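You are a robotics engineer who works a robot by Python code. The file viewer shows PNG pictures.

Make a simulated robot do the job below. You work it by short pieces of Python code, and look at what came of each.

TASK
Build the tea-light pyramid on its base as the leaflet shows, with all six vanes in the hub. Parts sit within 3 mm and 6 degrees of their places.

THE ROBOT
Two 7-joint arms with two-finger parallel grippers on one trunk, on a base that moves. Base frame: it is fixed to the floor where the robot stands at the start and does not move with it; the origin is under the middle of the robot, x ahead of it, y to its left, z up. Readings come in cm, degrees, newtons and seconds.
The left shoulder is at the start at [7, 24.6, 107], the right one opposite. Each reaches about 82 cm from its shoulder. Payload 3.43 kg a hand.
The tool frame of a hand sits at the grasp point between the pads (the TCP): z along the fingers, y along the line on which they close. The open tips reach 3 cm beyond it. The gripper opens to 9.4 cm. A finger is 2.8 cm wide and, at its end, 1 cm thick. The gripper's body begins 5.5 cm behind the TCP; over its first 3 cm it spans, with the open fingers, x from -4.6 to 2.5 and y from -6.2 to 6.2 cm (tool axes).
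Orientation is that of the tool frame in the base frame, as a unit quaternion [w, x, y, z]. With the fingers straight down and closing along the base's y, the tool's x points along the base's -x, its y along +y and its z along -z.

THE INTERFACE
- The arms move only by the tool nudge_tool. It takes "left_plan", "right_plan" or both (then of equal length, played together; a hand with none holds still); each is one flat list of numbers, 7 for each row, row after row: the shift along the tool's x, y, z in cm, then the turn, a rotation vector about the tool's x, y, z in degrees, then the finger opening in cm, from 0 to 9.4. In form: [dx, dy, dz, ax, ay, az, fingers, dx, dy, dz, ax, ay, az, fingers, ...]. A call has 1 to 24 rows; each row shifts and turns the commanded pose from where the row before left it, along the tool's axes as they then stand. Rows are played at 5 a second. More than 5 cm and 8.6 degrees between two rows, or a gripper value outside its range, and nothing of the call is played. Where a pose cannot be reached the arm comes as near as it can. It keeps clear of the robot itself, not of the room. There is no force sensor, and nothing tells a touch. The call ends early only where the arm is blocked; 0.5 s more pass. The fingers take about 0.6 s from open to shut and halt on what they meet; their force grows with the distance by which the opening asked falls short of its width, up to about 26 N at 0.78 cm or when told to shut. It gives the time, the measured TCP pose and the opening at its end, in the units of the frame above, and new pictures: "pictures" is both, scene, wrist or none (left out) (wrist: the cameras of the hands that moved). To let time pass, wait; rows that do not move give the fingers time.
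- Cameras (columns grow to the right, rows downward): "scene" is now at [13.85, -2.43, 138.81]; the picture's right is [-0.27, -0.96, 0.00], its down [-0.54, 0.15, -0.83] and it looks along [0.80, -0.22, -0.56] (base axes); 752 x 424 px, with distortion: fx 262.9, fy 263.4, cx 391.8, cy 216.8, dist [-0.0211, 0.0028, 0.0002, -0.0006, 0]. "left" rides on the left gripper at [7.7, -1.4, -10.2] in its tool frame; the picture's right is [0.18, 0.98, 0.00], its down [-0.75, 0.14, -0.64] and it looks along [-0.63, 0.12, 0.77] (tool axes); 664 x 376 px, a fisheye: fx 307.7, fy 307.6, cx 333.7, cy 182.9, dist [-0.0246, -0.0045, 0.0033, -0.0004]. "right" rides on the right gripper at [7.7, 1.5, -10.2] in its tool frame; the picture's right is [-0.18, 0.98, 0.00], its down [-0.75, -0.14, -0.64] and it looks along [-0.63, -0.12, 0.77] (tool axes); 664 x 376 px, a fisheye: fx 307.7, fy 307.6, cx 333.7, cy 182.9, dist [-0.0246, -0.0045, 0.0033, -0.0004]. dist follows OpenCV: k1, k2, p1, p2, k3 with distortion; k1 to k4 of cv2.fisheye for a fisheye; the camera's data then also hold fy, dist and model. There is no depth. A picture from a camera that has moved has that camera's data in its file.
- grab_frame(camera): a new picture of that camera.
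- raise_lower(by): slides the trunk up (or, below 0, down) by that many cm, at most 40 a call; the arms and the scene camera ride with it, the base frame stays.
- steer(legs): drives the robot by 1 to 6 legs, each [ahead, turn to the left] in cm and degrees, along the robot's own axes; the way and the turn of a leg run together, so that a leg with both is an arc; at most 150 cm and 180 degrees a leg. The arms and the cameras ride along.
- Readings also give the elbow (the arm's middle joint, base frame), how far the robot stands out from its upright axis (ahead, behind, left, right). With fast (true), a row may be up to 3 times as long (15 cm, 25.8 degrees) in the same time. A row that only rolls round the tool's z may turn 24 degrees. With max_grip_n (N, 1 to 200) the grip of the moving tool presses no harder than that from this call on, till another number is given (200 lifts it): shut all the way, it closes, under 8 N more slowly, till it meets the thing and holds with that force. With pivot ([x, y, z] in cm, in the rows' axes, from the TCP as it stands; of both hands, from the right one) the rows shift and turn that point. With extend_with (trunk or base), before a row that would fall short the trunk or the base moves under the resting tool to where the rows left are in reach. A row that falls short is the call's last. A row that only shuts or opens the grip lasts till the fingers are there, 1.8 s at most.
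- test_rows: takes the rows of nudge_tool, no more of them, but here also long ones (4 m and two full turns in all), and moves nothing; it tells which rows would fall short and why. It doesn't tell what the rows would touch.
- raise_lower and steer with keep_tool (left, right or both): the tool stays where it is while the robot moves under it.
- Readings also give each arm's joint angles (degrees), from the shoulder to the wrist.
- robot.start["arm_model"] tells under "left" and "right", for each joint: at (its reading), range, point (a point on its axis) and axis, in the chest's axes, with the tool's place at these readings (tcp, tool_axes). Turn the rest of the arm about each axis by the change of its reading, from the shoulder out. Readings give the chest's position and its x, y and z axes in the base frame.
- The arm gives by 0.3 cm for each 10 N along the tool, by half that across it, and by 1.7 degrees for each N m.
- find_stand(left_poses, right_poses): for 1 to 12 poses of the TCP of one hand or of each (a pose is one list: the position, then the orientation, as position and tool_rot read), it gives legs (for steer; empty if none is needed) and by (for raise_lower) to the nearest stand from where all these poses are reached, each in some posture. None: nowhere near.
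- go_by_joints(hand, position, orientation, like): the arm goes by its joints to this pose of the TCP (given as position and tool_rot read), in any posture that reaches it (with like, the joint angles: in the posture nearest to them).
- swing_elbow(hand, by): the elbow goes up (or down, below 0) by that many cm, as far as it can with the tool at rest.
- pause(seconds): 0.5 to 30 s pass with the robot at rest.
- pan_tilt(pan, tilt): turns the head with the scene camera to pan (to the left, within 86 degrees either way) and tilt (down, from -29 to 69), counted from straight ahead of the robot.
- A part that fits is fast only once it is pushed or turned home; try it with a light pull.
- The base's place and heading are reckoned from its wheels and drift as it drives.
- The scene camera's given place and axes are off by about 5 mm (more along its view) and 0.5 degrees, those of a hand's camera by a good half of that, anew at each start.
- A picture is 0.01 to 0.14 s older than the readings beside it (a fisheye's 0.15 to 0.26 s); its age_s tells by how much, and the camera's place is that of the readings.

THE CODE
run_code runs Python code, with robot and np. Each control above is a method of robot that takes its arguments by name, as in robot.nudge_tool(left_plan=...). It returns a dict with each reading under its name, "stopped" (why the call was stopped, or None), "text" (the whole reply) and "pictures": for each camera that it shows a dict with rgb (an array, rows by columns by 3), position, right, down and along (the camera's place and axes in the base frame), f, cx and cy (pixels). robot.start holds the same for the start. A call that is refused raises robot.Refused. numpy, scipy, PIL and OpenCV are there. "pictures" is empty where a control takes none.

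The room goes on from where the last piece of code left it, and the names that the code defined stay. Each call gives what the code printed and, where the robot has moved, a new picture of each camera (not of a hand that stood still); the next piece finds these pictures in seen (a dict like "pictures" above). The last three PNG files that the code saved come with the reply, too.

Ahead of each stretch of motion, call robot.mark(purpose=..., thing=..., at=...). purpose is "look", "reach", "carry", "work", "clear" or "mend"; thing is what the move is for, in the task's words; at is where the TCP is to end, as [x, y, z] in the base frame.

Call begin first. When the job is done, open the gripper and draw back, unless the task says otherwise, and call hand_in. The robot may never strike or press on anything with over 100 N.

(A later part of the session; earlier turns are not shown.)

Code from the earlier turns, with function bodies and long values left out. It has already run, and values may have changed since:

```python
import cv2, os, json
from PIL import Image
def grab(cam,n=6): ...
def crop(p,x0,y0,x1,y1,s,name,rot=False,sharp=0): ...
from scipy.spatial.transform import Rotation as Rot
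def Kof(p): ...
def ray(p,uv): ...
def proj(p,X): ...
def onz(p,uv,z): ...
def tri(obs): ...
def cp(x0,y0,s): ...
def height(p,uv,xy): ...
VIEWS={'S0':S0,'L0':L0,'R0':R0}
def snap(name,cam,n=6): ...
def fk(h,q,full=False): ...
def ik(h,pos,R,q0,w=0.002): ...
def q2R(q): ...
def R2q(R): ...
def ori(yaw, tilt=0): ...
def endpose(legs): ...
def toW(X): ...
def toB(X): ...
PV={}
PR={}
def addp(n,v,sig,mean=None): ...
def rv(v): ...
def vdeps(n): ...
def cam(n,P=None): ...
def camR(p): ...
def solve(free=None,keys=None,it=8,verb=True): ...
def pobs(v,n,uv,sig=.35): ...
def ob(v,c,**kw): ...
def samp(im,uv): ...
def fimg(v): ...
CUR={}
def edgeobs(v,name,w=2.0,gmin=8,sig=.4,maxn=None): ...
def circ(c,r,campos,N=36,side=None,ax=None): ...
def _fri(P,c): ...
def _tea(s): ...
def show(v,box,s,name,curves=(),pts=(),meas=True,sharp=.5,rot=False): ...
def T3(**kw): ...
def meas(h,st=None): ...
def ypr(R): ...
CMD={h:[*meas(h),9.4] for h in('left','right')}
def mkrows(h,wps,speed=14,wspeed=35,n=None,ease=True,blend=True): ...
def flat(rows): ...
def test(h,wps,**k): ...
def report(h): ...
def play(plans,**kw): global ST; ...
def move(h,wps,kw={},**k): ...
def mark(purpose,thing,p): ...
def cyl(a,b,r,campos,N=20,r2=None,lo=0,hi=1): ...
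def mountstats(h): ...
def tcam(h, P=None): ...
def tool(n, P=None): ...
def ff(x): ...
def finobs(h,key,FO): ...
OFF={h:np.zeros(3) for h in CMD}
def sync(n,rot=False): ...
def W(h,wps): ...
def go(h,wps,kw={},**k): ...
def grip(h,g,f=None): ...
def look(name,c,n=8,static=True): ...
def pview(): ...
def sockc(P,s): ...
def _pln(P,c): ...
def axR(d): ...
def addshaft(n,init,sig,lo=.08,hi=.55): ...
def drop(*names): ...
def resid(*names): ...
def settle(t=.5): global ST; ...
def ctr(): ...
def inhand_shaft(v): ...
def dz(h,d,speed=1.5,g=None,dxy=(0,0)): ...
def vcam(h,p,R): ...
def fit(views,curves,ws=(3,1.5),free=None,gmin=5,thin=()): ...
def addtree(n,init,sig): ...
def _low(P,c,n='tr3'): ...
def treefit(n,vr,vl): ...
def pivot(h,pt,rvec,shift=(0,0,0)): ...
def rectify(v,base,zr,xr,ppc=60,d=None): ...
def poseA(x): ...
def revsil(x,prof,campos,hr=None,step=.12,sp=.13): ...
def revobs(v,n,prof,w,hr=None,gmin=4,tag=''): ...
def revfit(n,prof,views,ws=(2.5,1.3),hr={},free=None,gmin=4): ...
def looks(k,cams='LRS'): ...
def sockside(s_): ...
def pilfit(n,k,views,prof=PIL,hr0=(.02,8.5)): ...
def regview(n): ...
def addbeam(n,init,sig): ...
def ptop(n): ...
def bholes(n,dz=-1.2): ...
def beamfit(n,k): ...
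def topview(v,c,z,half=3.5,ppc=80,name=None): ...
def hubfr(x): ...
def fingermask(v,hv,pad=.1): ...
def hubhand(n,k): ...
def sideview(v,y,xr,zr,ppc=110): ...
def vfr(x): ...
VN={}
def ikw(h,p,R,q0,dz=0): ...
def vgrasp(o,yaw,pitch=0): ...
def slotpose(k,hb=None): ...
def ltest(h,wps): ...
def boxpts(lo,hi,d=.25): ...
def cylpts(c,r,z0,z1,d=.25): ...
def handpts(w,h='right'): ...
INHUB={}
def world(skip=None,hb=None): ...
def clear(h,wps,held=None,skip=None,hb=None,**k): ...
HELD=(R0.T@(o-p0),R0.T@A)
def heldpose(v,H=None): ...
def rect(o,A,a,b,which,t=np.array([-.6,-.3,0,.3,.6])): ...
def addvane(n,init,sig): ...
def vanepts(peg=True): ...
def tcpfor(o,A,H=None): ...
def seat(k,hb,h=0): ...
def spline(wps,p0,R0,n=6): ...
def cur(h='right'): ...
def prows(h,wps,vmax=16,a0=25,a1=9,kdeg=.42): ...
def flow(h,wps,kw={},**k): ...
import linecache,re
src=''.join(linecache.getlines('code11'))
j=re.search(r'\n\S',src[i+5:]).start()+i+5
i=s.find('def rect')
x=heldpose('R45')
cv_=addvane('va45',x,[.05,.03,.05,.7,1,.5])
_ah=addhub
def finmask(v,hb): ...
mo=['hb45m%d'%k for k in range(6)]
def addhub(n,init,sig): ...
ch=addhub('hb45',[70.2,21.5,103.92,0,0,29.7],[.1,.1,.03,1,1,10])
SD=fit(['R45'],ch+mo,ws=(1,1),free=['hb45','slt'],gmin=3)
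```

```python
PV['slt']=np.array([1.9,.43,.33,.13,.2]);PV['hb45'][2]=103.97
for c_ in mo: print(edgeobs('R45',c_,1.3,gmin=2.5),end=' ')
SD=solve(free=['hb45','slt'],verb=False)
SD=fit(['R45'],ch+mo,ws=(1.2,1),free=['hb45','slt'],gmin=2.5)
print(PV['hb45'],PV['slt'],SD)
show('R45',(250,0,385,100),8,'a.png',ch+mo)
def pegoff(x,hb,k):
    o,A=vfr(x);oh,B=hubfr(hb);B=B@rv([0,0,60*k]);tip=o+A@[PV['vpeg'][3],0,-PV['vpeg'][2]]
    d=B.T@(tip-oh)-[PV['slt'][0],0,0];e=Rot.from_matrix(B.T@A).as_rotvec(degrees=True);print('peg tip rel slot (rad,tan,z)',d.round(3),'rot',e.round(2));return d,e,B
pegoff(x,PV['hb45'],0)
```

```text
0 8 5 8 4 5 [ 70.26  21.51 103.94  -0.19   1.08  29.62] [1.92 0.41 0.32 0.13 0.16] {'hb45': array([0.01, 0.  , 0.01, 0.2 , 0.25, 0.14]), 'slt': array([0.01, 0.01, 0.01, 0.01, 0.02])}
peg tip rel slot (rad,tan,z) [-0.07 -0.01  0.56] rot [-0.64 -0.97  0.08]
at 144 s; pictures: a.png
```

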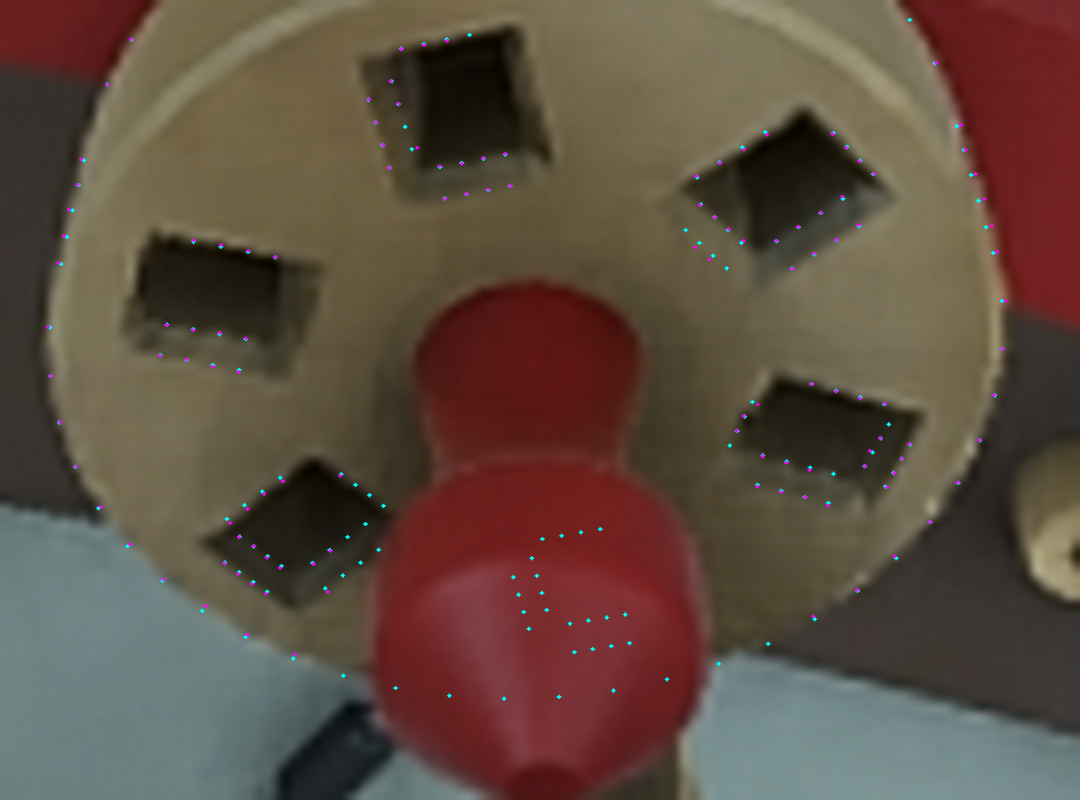

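```python
for n_ in('slt',): PR[n_]=(PV[n_].copy(),np.full(len(PV[n_]),.003))
d,e,B=pegoff(x,PV['hb45'],0)
sh=B@[.06,.01,0];sh[2]=0
p=CMD['right'][0].copy();R=CMD['right'][1]
r=move('right',[(p+sh+[0,0,-.35],None,None),(p+sh+[0,0,-1.55],None,None)],speed=1.6)
looks(46,'RLS');sync('R46')
x=heldpose('R46');print(x)
def hubfit(k,init,views='RLS',w=1.8):
    n='hb%d'%k;ch=addhub(n,init,[.1,.1,.05,1,1,10]);mo=[n+'m%d'%j for j in range(6)];R_='R%d'%k
    for v in [c+str(k) for c in views]:
        VIEWS[v]['mask']=fingermask(v,R_)+finmask(v,init)+vanemask(v,init,k)
        for c_ in ch[:3]: edgeobs(v,c_,1.5)
    fit([R_],ch,ws=(w,1.2),free=[n],gmin=4);fit([R_],ch+mo,ws=(1,),free=[n],gmin=2.5);print(n,PV[n]);return ch+mo
def vanehull(v,o,A):
    e=np.array([0,np.cos(.49),np.sin(.49)]);out=[]
    for L in([[a,b,c] for a in(-.55,1.35) for b in(-.63,.63) for c in(0,1.45)],[[a,b,c] for a in(-.35,.55) for b in(-.33,.33) for c in(0,-1.2 if o[2]>104.6 else -.1)],[np.array([a,0,.75+t])+e*s*c for a,c in((1.3,.6),(7.2,2.05),(8.5,1.3)) for s in(1,-1) for t in(-.18,.18)]):
        out.append(cv2.convexHull(proj(cam(v),np.array(L,float)@A.T+o).astype(np.float32))[:,0])
    return out
def vanemask(v,hb,k=None):
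    out=[]
    for j in INHUB: out+=vanehull(v,*seat(j,hb,.1))
    if HELD is not None and k is not None: out+=vanehull(v,*vfr(heldpose('R%d'%k)))
    return out
ch=hubfit(46,PV['hb45']);cv_=addvane('va46',x,[.05,.03,.05,.7,1,.5]);pegoff(x,PV['hb46'],0)
show('R46',(245,0,395,150),7,'a.png',cv_+ch,meas=False)
show('L46',(50,180,150,280),10,'b.png',cv_+ch[:3],meas=False)
```

```text
peg tip rel slot (rad,tan,z) [-0.07 -0.01  0.56] rot [-0.64 -0.97  0.08]
right at [ 72.35  22.78 108.05] ypr [30.11 22.22 -0.59] w 1.12 | meas-cmd [-0.08  0.09 -0.03] [-0.33  0.    0.05] | q [132.2, 18.6, 70.5, 90.2, -40.5, -82.3, 60.6] chest z 106.93 t 145.9
R46 corr [-0.02  0.    0.05  0.09 -0.07 -0.03]
L46 corr [ 0.13 -0.05 -0.07 -0.09 -0.03  0.05]
S46 corr [-0.01  0.   -0.01  0.   -0.01 -0.01]
true [ 72.33  22.79 108.11] [30.05 22.31 -0.61] off [ 0.1  -0.1  -0.03] [0.31 0.09 0.02]
[ 71.86  22.5  104.13  -0.31   0.08  29.67]
hb46 [ 70.38  21.6  103.95  -0.8    2.24  34.74]
peg tip rel slot (rad,tan,z) [-0.05 -0.13 -0.94] rot [-0.82 -2.23 -5.08]
at 146 s; pictures: scene, right, a.png, b.png
```

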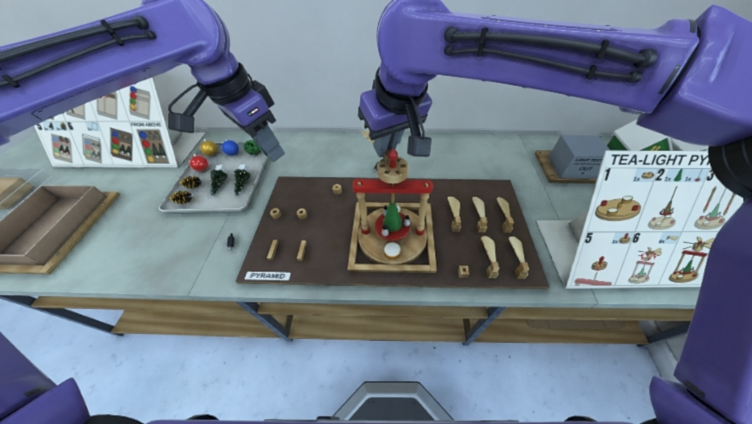

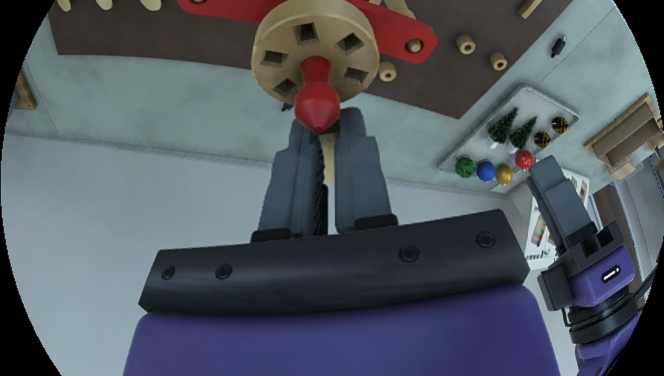

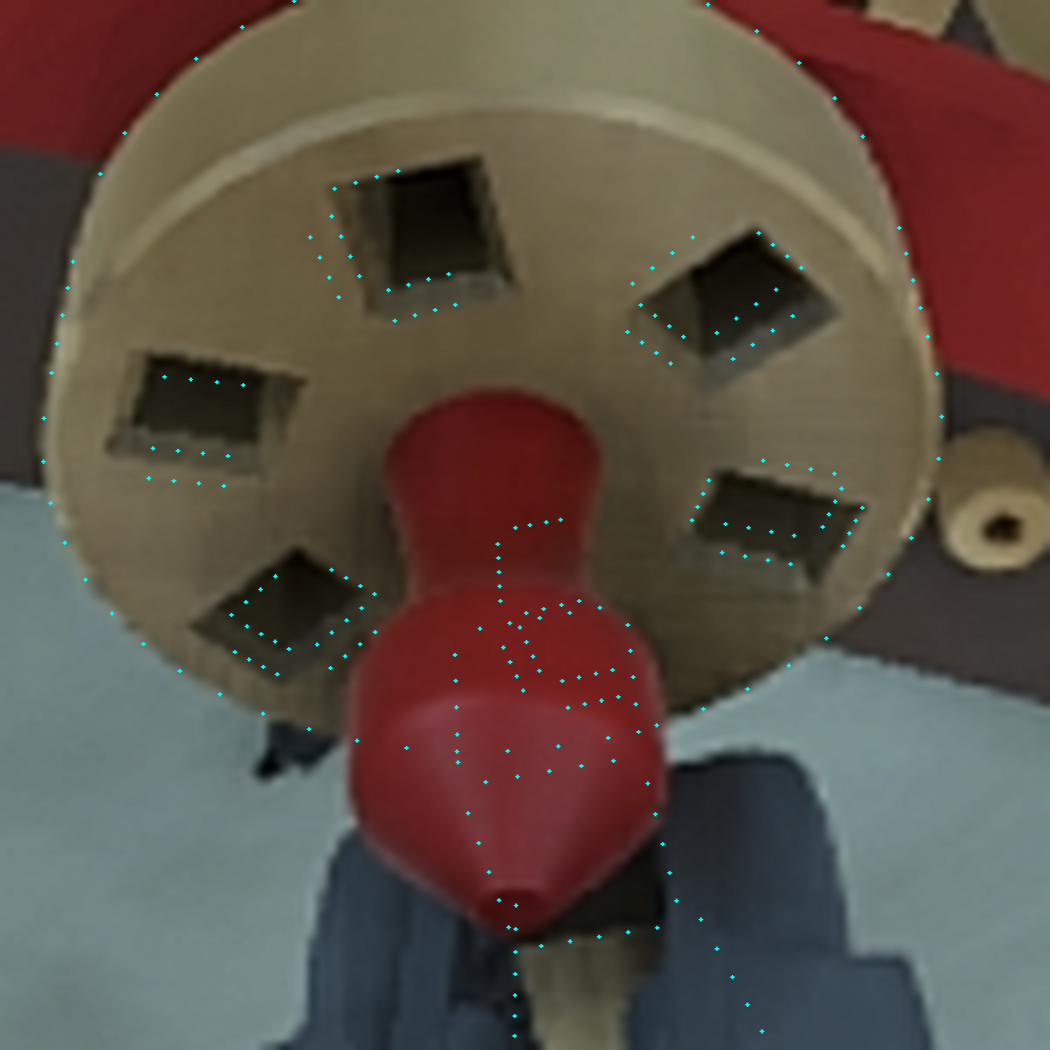

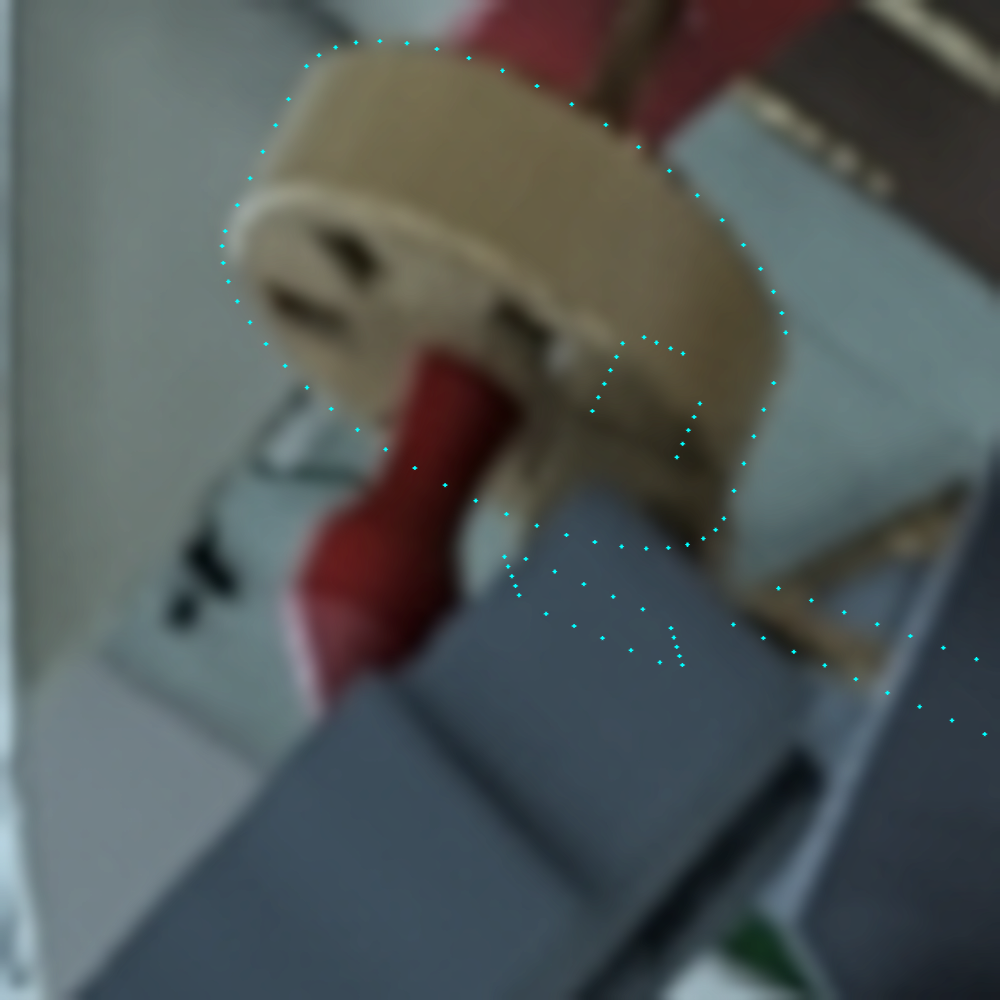

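```python
def slotscore(v,hb):
    o,A=hubfr(hb);s=PV['slt'];c=cam(v);I=fimg(v);pts=[];wt=[]
    g=np.linspace(-.7,.7,4)
    ins=np.array([[s[0]+a*s[1],b*s[2],-.1] for a in g for b in g]);out=np.array([[s[0]+a*.68,b*.58,0] for a,b in[(1,u) for u in g]+[(-1,u) for u in g]+[(u,1) for u in g]+[(u,-1) for u in g]])
    sc=[]
    for k in range(6):
        if k in VIEWS[v].get('noslot',()): continue
        Z=A@rv([0,0,60*k]);a=proj(c,ins@Z.T+o);b=proj(c,out@Z.T+o)
        sc.append(samp(I,b).mean()-samp(I,a).mean())
    return np.mean(sc) if sc else 0
def hubfit(k,init,views='RLS',yr=8):
    n='hb%d'%k;R_='R%d'%k;init=np.array(init,float)
    for v in [c+str(k) for c in views]: VIEWS[v]['mask']=fingermask(v,R_)+finmask(v,init)+vanemask(v,init,k)
    ch=addhub(n,init,[.15,.15,.05,1.2,1.2,10]);mo=[n+'m%d'%j for j in range(6)];drop(*ch,*mo)
    fit([c+str(k) for c in views],ch[:3],ws=(2.2,1.3),free=[n])
    o,A=hubfr(PV[n]);ns=[]
    for j in range(6):
        uv=proj(cam(R_),(o+A@rv([0,0,60*j])@[1.92,0,0])[None]).ravel()
        if j in INHUB or uv[1]<6 or any(cv2.pointPolygonTest(np.array(p_,np.float32),(float(uv[0]),float(uv[1])),True)>-4 for p_ in VIEWS[R_]['mask']): ns.append(j)
    VIEWS[R_]['noslot']=ns
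    best=max((slotscore(R_,PV[n]+[dx,dy,0,0,0,dyaw]),dx,dy,dyaw) for dx in(-.05,0,.05) for dy in(-.05,0,.05) for dyaw in np.arange(-yr,yr+.1,1.))
    PV[n]=PV[n]+[best[1],best[2],0,0,0,best[3]]
    sl=[c_ for j in range(6) if j not in INHUB for c_ in(n+'_%d'%j,)];sm=[n+'m%d'%j for j in range(6) if j not in INHUB]
    fit([R_],ch[:3]+sl,ws=(1.3,),free=[n],gmin=4);fit([R_],ch[:3]+sl+sm,ws=(1,),free=[n],gmin=2.5);print(n,PV[n],'score',np.round(best,2),'hidden',ns);return ch[:3]+sl+sm
ch=hubfit(46,PV['hb45']);pegoff(x,PV['hb46'],0)
mark('work','vane',CMD['right'][0]-[0,0,.3])
r=dz('right',-.4,speed=1.0,dxy=(0,-.06))
looks(47,'RLS');sync('R47')
x=heldpose('R47');print(x)
ch=hubfit(47,PV['hb46']);cv_=addvane('va47',x,[.05,.03,.05,.7,1,.5]);pegoff(x,PV['hb47'],0)
show('R47',(245,0,395,150),7,'a.png',cv_+ch,meas=False)
show('L47',(50,180,150,280),10,'b.png',cv_+ch[:3],meas=False)
```

```text
hb46 [ 70.39  21.61 103.95  -1.09   1.65  29.87] score [58.22 -0.05  0.    1.  ] hidden [0]
peg tip rel slot (rad,tan,z) [-0.07  0.04 -0.95] rot [-0.18 -1.9  -0.21]
right at [ 72.27  22.7  108.03] ypr [30.01 22.21 -0.68] w 1.12 | meas-cmd [-0.16  0.07  0.35] [-0.41 -0.03 -0.09] | q [132.2, 18.8, 70.4, 90.6, -40.7, -82.0, 60.6] chest z 106.93 t 147.4
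R47 corr [-0.02  0.01 -0.08  0.07 -0.05  0.02]
L47 corr [ 0.13 -0.04 -0.07 -0.09 -0.03  0.05]
S47 corr [-0.01  0.01 -0.   -0.   -0.01  0.  ]
true [ 72.24  22.73 107.95] [30.05 22.37 -0.64] off [ 0.19 -0.1  -0.27] [0.3  0.15 0.03]
[ 71.78  22.45 103.97  -0.33   0.02  29.66]
hb47 [ 70.26  21.52 103.94  -2.12   3.74  29.72] score [56.87  0.    0.    0.  ] hidden [0]
peg tip rel slot (rad,tan,z) [ 0.04  0.05 -1.02] rot [-0.34 -4.28 -0.07]
at 148 s; pictures: scene, a.png, b.png
```

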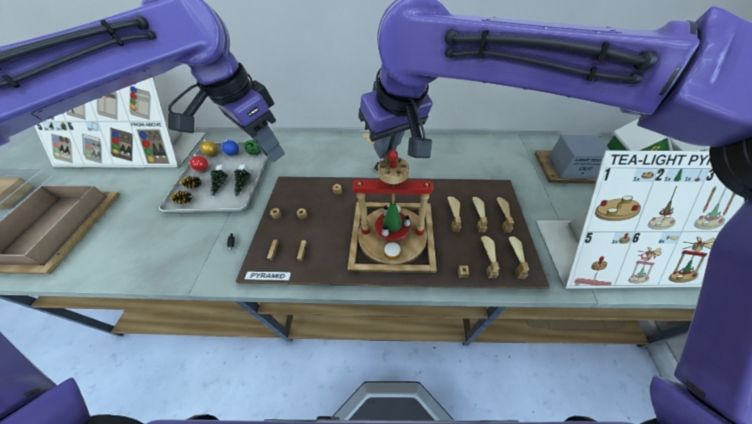

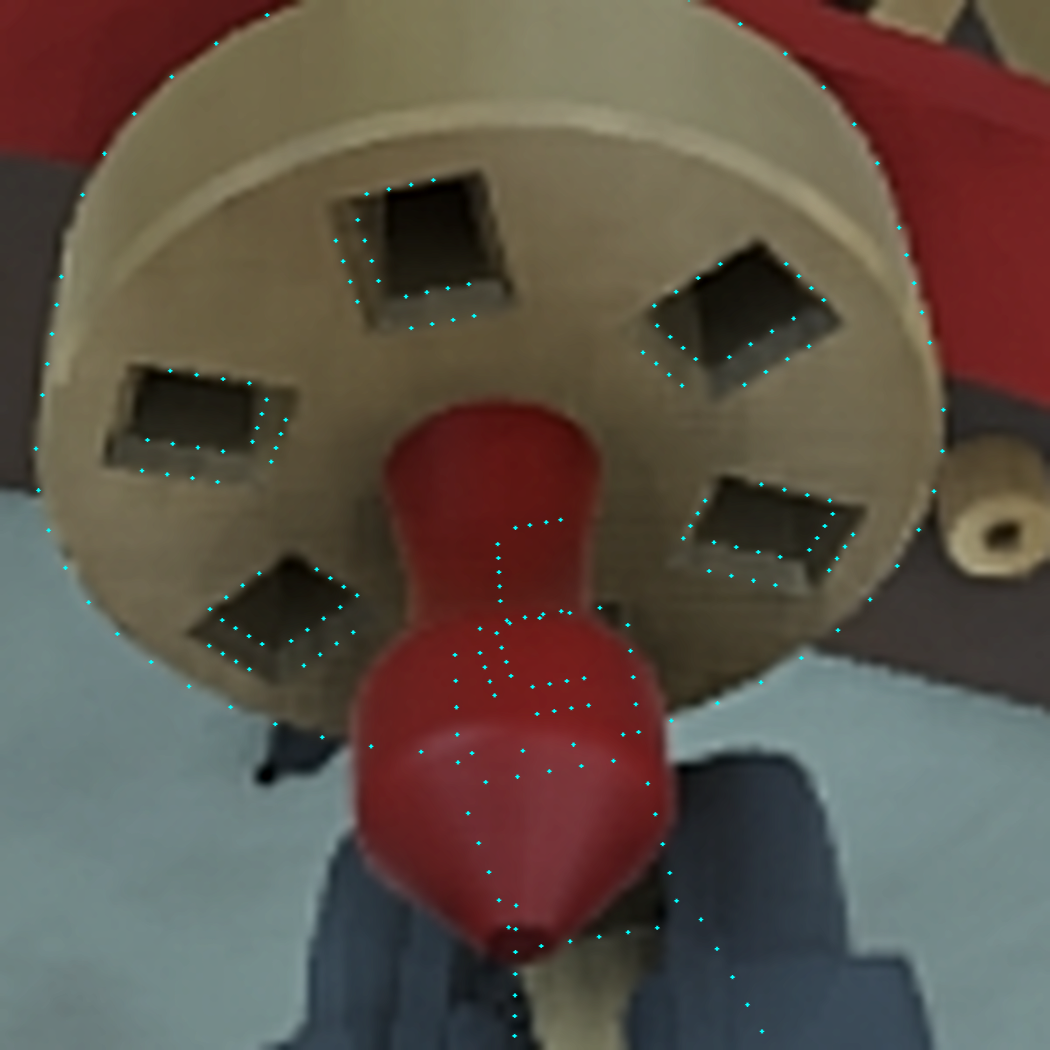

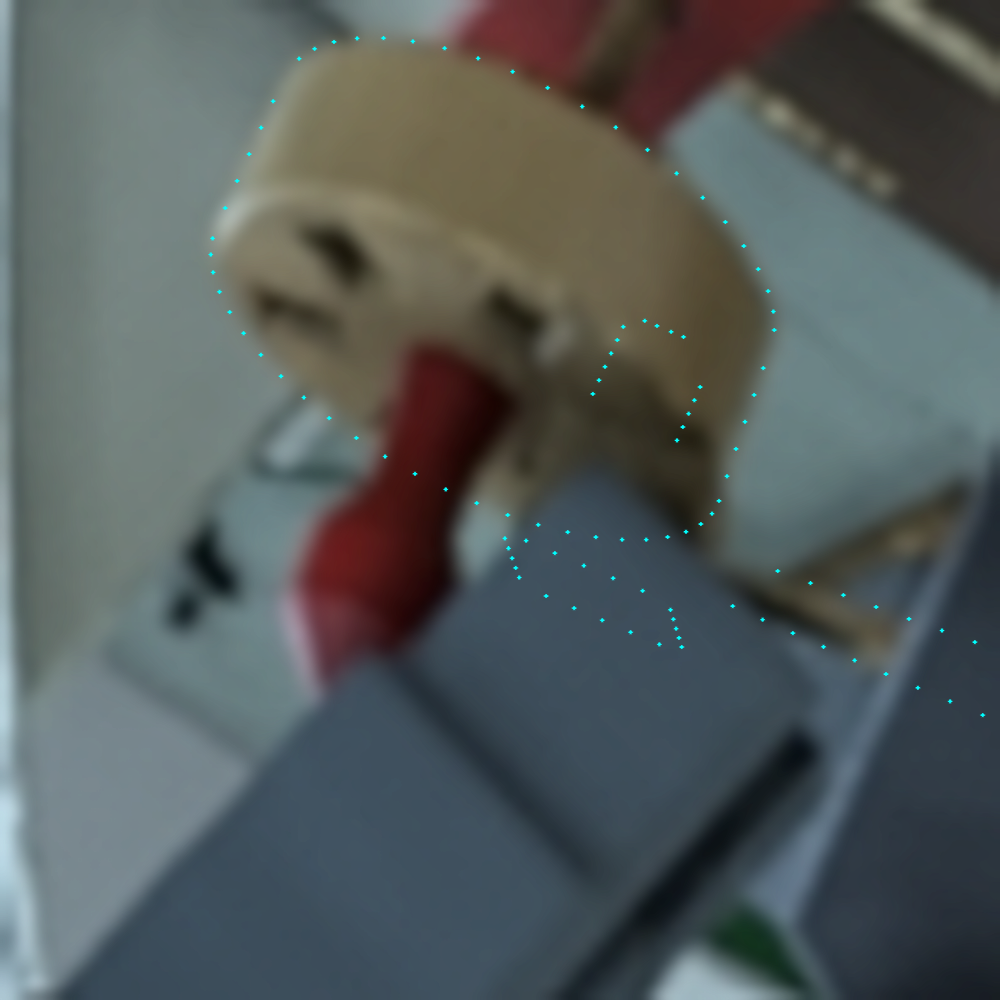

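```python
def enh(v,box,s,name,pts=(),lo=5,hi=90):
    x0,y0,x1,y1=box;c=cam(v);im=c['rgb'][y0:y1,x0:x1].astype(float);im=np.clip((im-lo)/(hi-lo),0,1)**.7*255
    im=cv2.resize(im.astype(np.uint8),None,fx=s,fy=s,interpolation=cv2.INTER_CUBIC)
    for col,P in pts:
        for uv in proj(c,np.array(P)).reshape(-1,2): cv2.circle(im,(int((uv[0]-x0+.5)*s),int((uv[1]-y0+.5)*s)),2,col,-1)
    Image.fromarray(im).save(name)
o,A=hubfr(PV['hb46']);P=[]
for dep,col in((1.0,(0,255,0)),(1.3,(255,0,0))):
    L=[]
    for k in(2,3,4):
        Z=A@rv([0,0,60*k]);L+=[o+Z@[1.92+a*.42,b*.32,-dep] for a in(1,-1) for b in(1,-1)]
    P.append((col,L))
enh('R46',(255,15,370,75),10,'a.png',P)
enh('R46',(255,15,370,75),10,'b.png',(),8,60)
print(PV['mat'])
```

```text
[74.29 21.49 -0.47 16.98 35.01 81.11]
at 148 s; pictures: a.png, b.png
```

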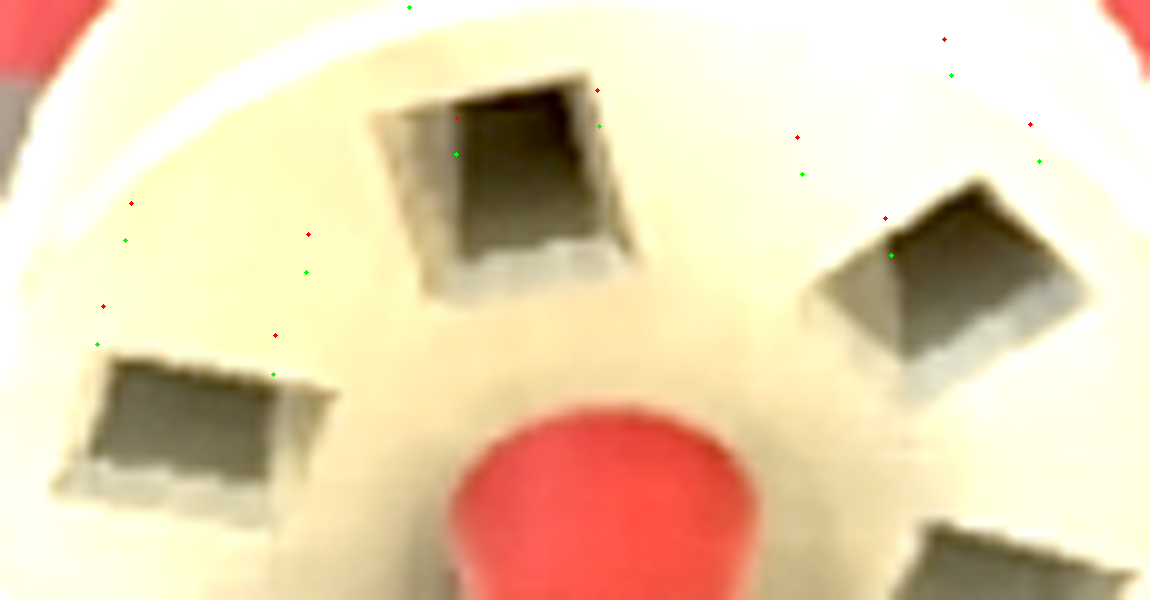

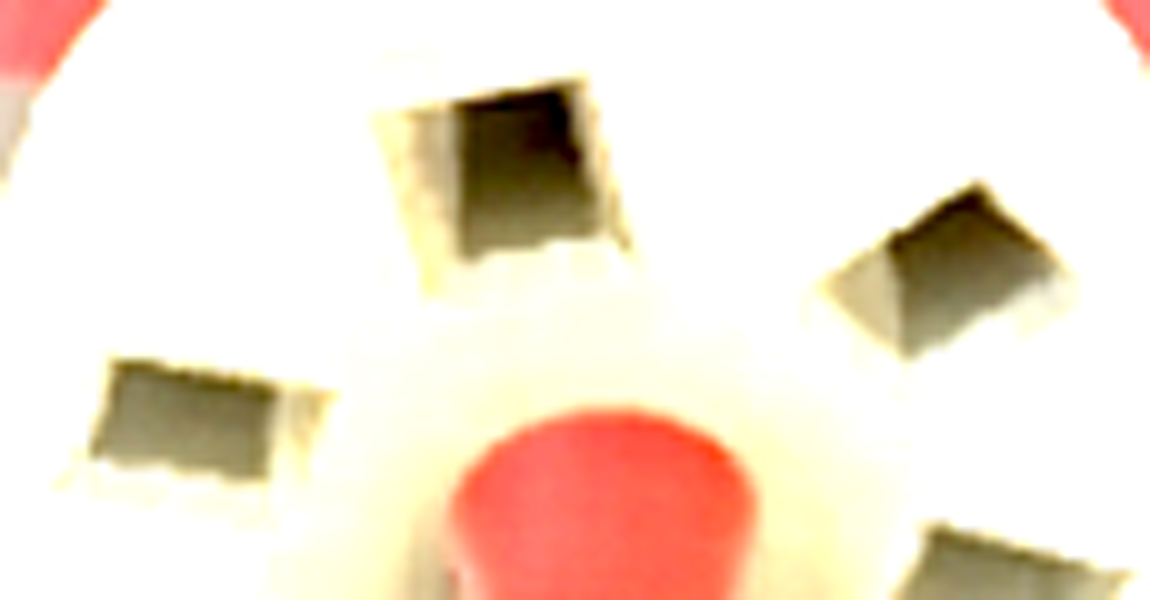

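```python
o,A=vfr(x);pc=o+A@[.1,0,-.6]
p,R=pivot('right',pc,A[:,1]*2.6,(-.04,0,0))
r=move('right',[(p,R,None)],wspeed=4)
looks(48,'RLS');sync('R48')
x=heldpose('R48');print(x)
ch=hubfit(48,PV['hb47']);cv_=addvane('va48',x,[.05,.03,.05,.7,1,.5]);pegoff(x,PV['hb48'],0)
show('R48',(245,0,395,150),7,'a.png',cv_+ch,meas=False)
show('L48',(50,180,150,280),10,'b.png',cv_+ch[:3],meas=False)
```

```text
right at [ 72.43  22.82 107.75] ypr [29.89 19.89 -0.4 ] w 1.12 | meas-cmd [-0.14  0.09  0.09] [-0.06 -0.15 -0.08] | q [131.7, 17.3, 70.2, 87.8, -37.7, -84.6, 59.8] chest z 106.93 t 149.5
R48 corr [ 0.02  0.02  0.11  0.08 -0.13  0.02]
L48 corr [ 0.15 -0.06 -0.07 -0.08 -0.03  0.05]
S48 corr [-0.    0.01 -0.   -0.   -0.02  0.  ]
true [ 72.46  22.84 107.89] [29.85 19.94 -0.39] off [ 0.11 -0.11 -0.23] [0.03 0.19 0.12]
[ 71.84  22.49 103.94  -0.11   2.45  29.55]
hb48 [ 70.3   21.56 103.94  -2.21   4.17  29.55] score [59.76 -0.05  0.    0.  ] hidden [0]
peg tip rel slot (rad,tan,z) [ 0.02  0.05 -1.05] rot [-0.25 -2.26 -0.  ]
at 150 s; pictures: scene, a.png, b.png
```

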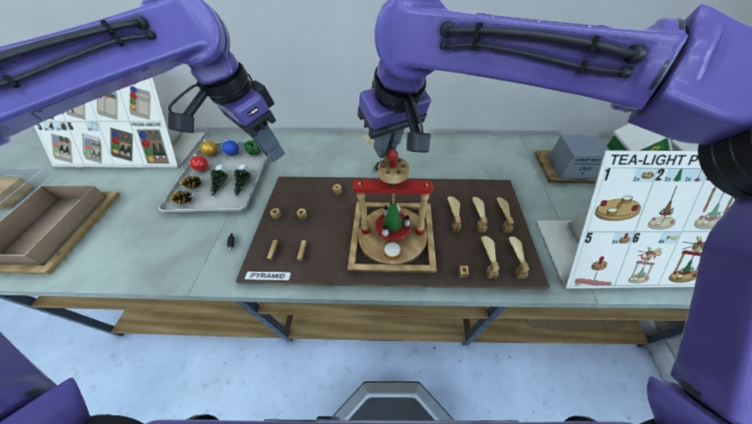

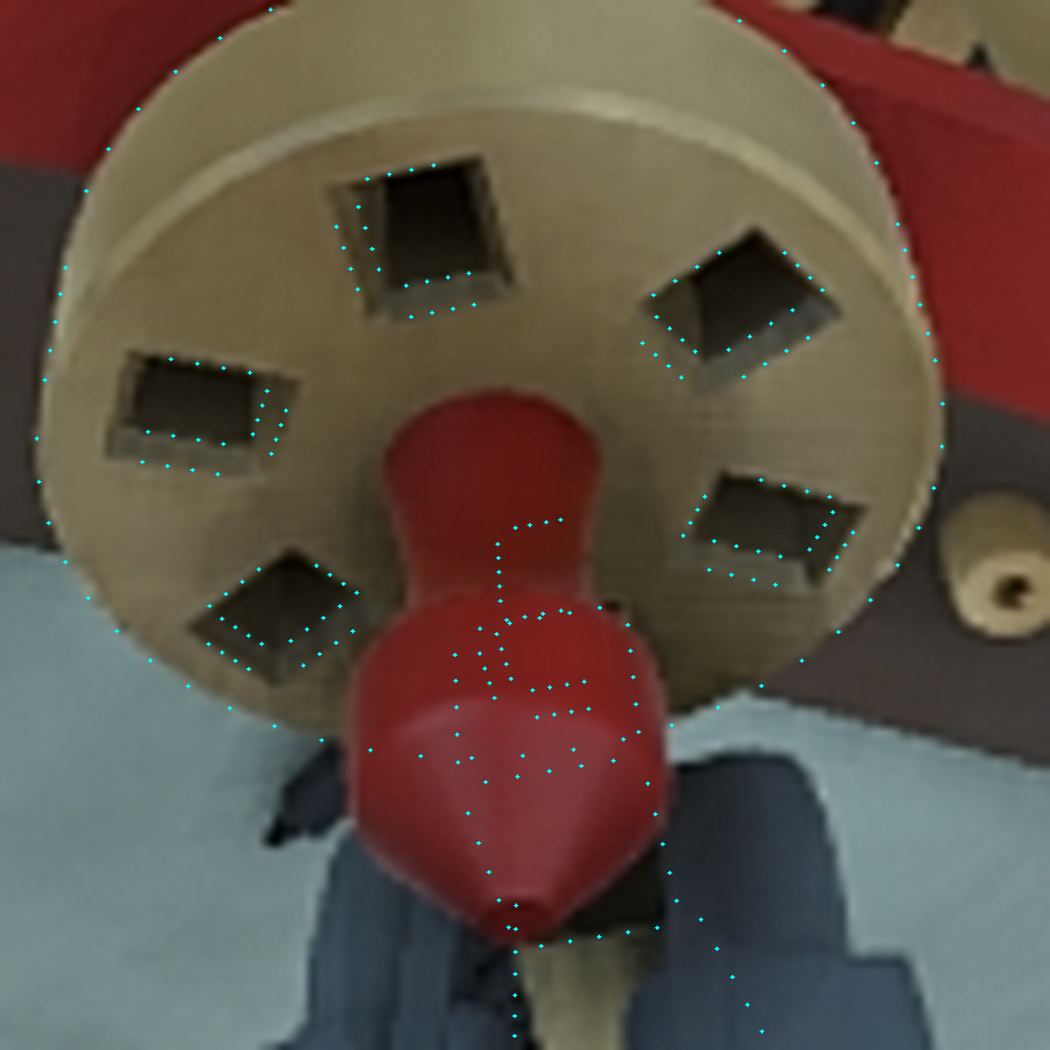

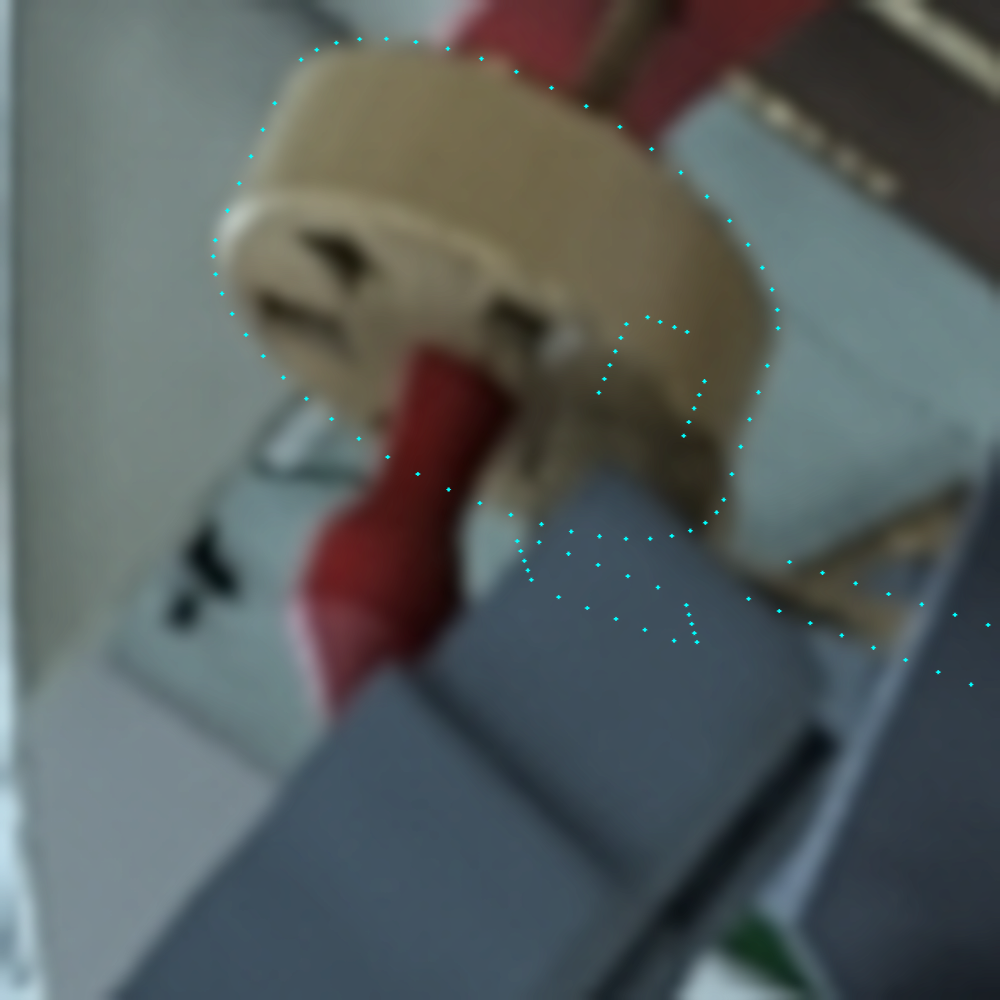

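```python
mark('clear','vane',CMD['right'][0]+[0,0,5])
r=move('right',[(CMD['right'][0]+[-.02,-.02,.22],None,None)],speed=2)
r=grip('right',2.1)
HELD0=HELD;HELD=None;INHUB[0]=0
looks(49,'RLS');sync('R49')
ch=hubfit(49,PV['hb48'])
o,A=seat(0,PV['hb49'],.18)
def x6(o,A):
    yaw=np.degrees(np.arctan2(A[1,0],A[0,0]))
    for _ in range(3):
        e=Rot.from_matrix(rv([0,0,-yaw])@A).as_rotvec(degrees=True);yaw+=e[2]
    return np.r_[o,e[0],e[1],yaw]
cv_=addvane('va49',x6(o,A),[.05,.03,.05,.7,2,2])
show('R49',(245,0,395,180),6,'a.png',cv_+ch,meas=False)
show('L49',(50,180,150,280),10,'b.png',cv_+ch[:3],meas=False)
```

```text
right at [ 72.42  22.8  107.76] ypr [29.75 19.79 -0.24] w 1.12 | meas-cmd [-0.13  0.09 -0.12] [ 0.02  0.01 -0.17] | q [131.7, 17.4, 70.2, 87.8, -37.4, -84.7, 59.8] chest z 106.92 t 150.4
right at [ 72.45  22.82 107.75] ypr [29.77 19.78 -0.36] w 2.14 | meas-cmd [-0.1   0.11 -0.13] [-0.08 -0.04 -0.19] | q [131.7, 17.3, 70.2, 87.7, -37.4, -84.7, 59.7] chest z 106.92 t 150.9
R49 corr [ 0.01  0.    0.12  0.04 -0.12  0.03]
L49 corr [ 0.14 -0.04 -0.06 -0.09 -0.01  0.04]
S49 corr [-0.01  0.   -0.01  0.   -0.01 -0.  ]
true [ 72.47  22.83 107.89] [29.85 19.89 -0.33] off [ 0.08 -0.12 -0.01] [-0.    0.12  0.09]
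hb49 [ 70.29  21.62 103.95  -1.46   3.05  29.47] score [58.19 -0.05  0.    0.  ] hidden [0]
at 151 s; pictures: scene, right, a.png, b.png
```

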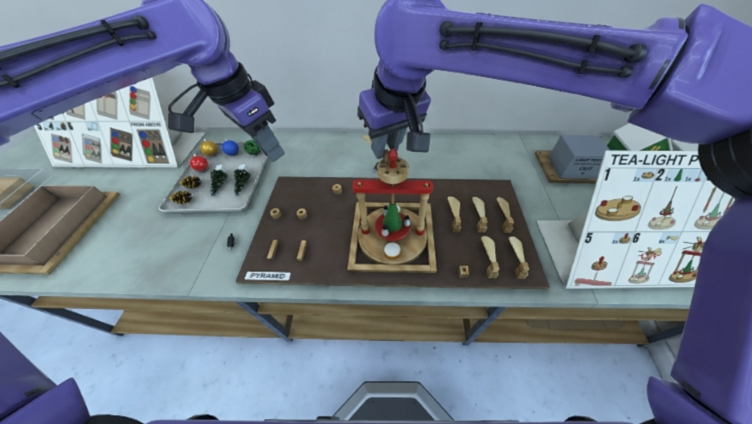

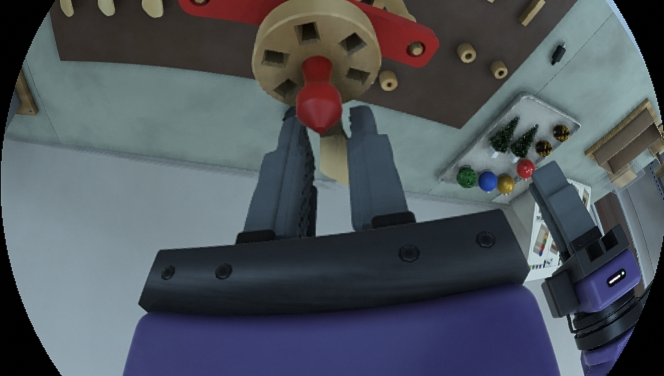

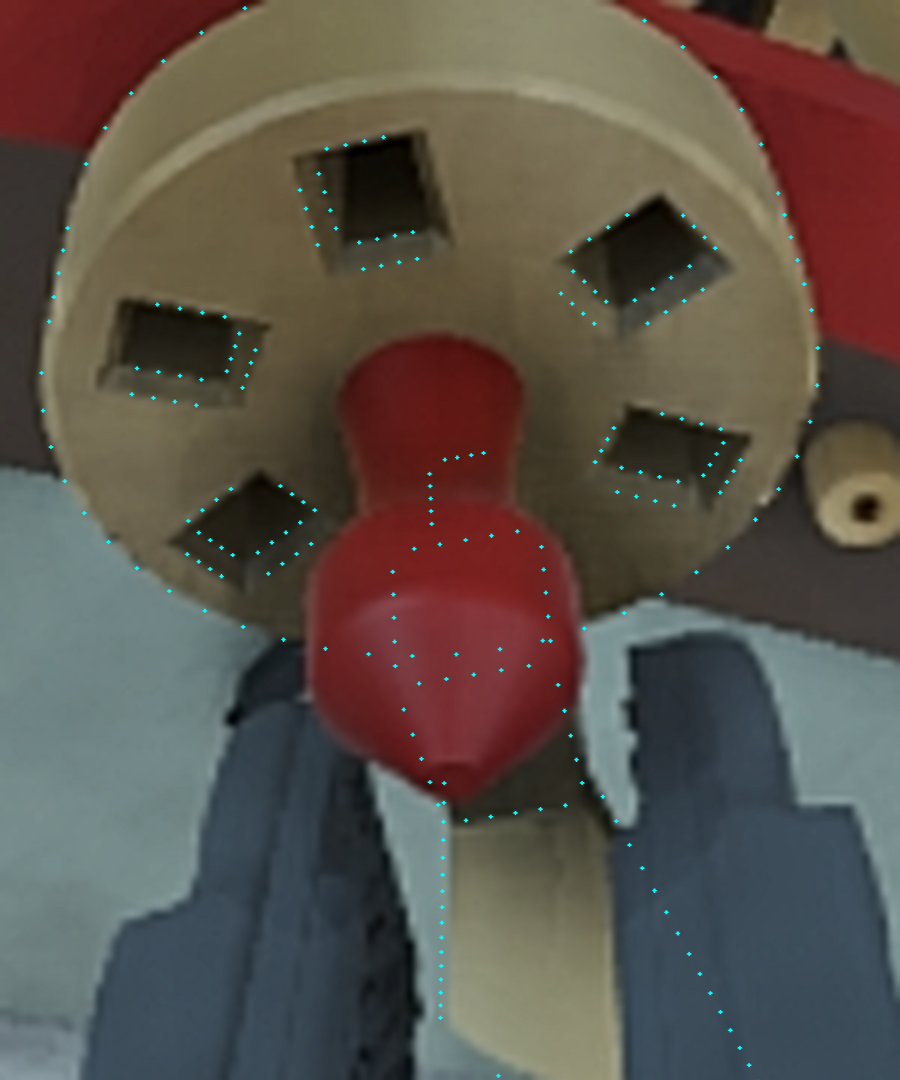

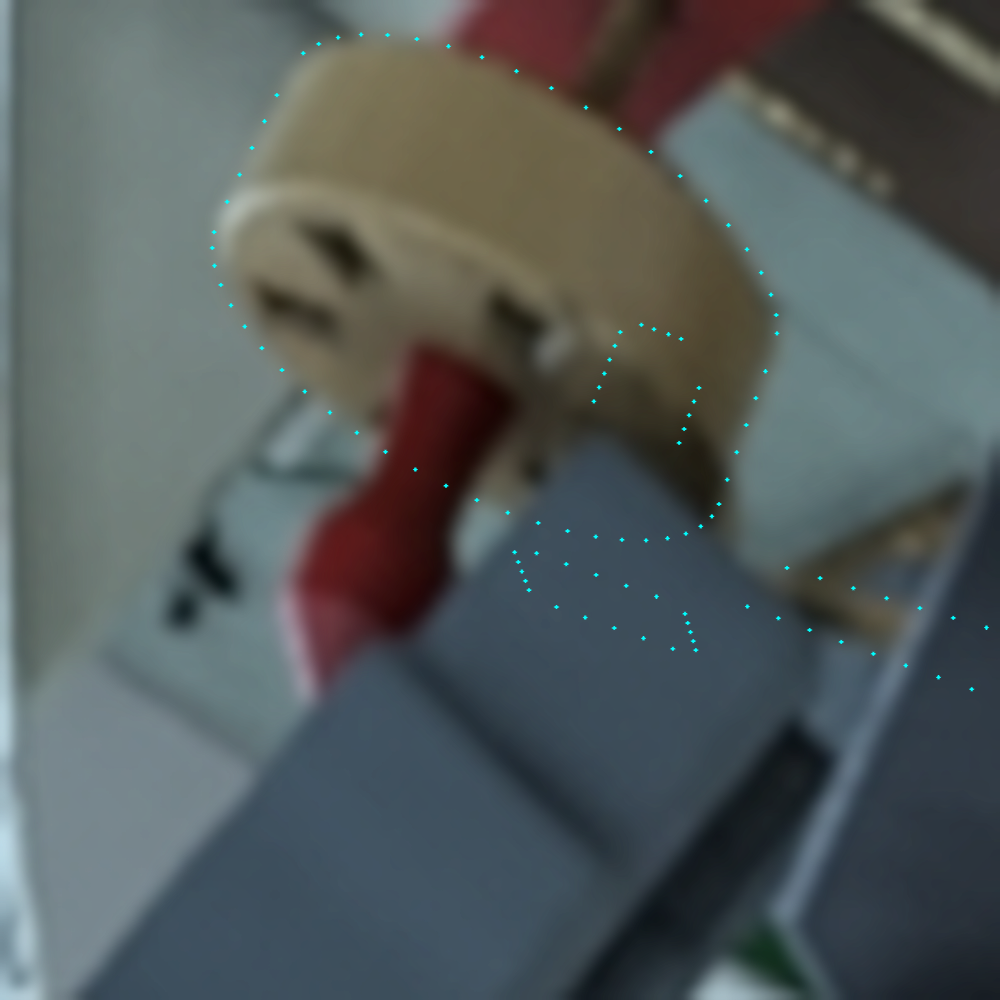

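```python
OFF['right']=np.array([0.0,-.03,-.02])
v=PV['vn3'];pg,Rg=vgrasp(v[:3]+[.02,0,0],v[5]);p0,R0=CMD['right'][0]-OFF['right'],CMD['right'][1]
wps=[(p0+[.2,.1,7],R0,2.1),(np.array([73,8,113]),ori(8,20),2.1),(pg+[0,-1.6,17],Rg,2.1),(pg+[0,-.6,7],Rg,2.1),(pg+[0,0,2.5],Rg,2.1)]
wps=spline(wps,p0,R0)
clear('right',W('right',wps)+W('right',[(pg,Rg,2.0)]),hb=PV['hb49'],skip=3)
rows,_=prows('right',W('right',wps));print(len(rows));print(robot.test_rows(right_plan=flat(rows[:24]))['text'])
```

```text
clearances: {'hand-frame': (2.54, 69), 'hand-hub': (1.41, 0), 'hand-finial': (0.81, 0), 'hand-in0': (0.31, 0), 'hand-vn4': (3.12, 69)}
19
every row is in reach
at 151 s; pictures: scene
```

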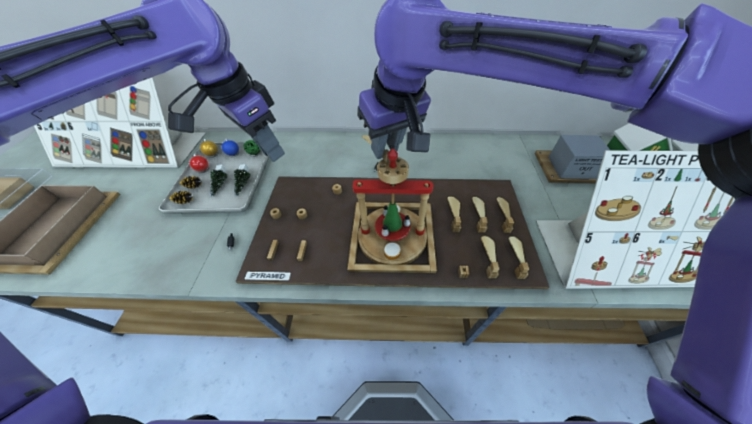

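```python
for v_ in('R41','R43','R44','R49'):
    st=VIEWS[v_]['st'];print(v_,[ (k,np.round(toW(st[k]),1)) for k in st if 'right' in k and 'elbow' in k],np.round(tool(v_)[0],1))
print([k for k in st])
```

```text
R41 [('right_elbow', array([ 43.8, -22.6, 121.6]))] [60.8  5.6 89.7]
R43 [('right_elbow', array([ 44.9, -22.7, 120.6]))] [60.8  5.6 87.3]
R44 [('right_elbow', array([ 42.2, -23.2, 121.8]))] [60.8  5.6 92.3]
R49 [('right_elbow', array([ 49.6,  -9.2, 124.9]))] [ 72.5  22.8 107.9]
['stopped', 'text', 'clock', 'left_position', 'left_tool_rot', 'left_width', 'left_joint angles', 'left_elbow', 'right_position', 'right_tool_rot', 'right_width', 'right_joint angles', 'right_elbow', 'trunk travel left (down, up)', 'robot x, y, heading', 'stands out', 'chest position', 'chest axes', 'head pan, tilt']
at 151 s; pictures: none, as the robot has not moved
```

```python
mark('reach','vane',pg)
r=flow('right',wps,a0=14)
looks(50,'RLS');sync('R50')
VIEWS['R50']['mask']=fingermask('R50','R50')
old=PV['vn3'].copy();SD=fit(['R50'],VN[3],ws=(2.5,1.5),free=['vn3']);print(old,PV['vn3'])
show('R50',(250,10,420,190),5,'a.png',VN[3])
ch=addhub('hb50',PV['hb49'],[.15,.15,.05,1.5,1.5,10]);o,A=seat(0,PV['hb49'],.18);cv_=addvane('va50',x6(o,A),[.05,.03,.05,.7,2,2])
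show('L50',(50,180,170,300),8,'b.png',cv_+ch[:3],meas=False)
show('S50',(345,120,425,190),12,'c.png',cv_+ch,meas=False)
```

```text
right at [73.24  5.44 89.96] ypr [-0.38 19.93 -0.1 ] w 2.14 | meas-cmd [-0.    0.    0.08] [-0.09  0.07 -0.09] | q [126.3, 39.4, 49.9, 111.7, -69.6, -68.7, 87.1] chest z 106.98 t 156.0
R50 corr [ 0.   -0.03  0.    0.04  0.05  0.  ]
L50 corr [ 0.15 -0.03 -0.08 -0.06 -0.05  0.05]
S50 corr [-0.01 -0.01 -0.01  0.01 -0.01 -0.01]
true [73.25  5.42 89.95] [-0.38 19.88 -0.05] off [-0.01  0.02 -0.08] [ 0.05 -0.12  0.08]
[72.55  5.47 83.44 -0.47  1.74 -0.32] [72.52  5.51 83.5  -0.23  1.91 -0.39]
at 156 s; pictures: scene, right, a.png, b.png, c.png
```

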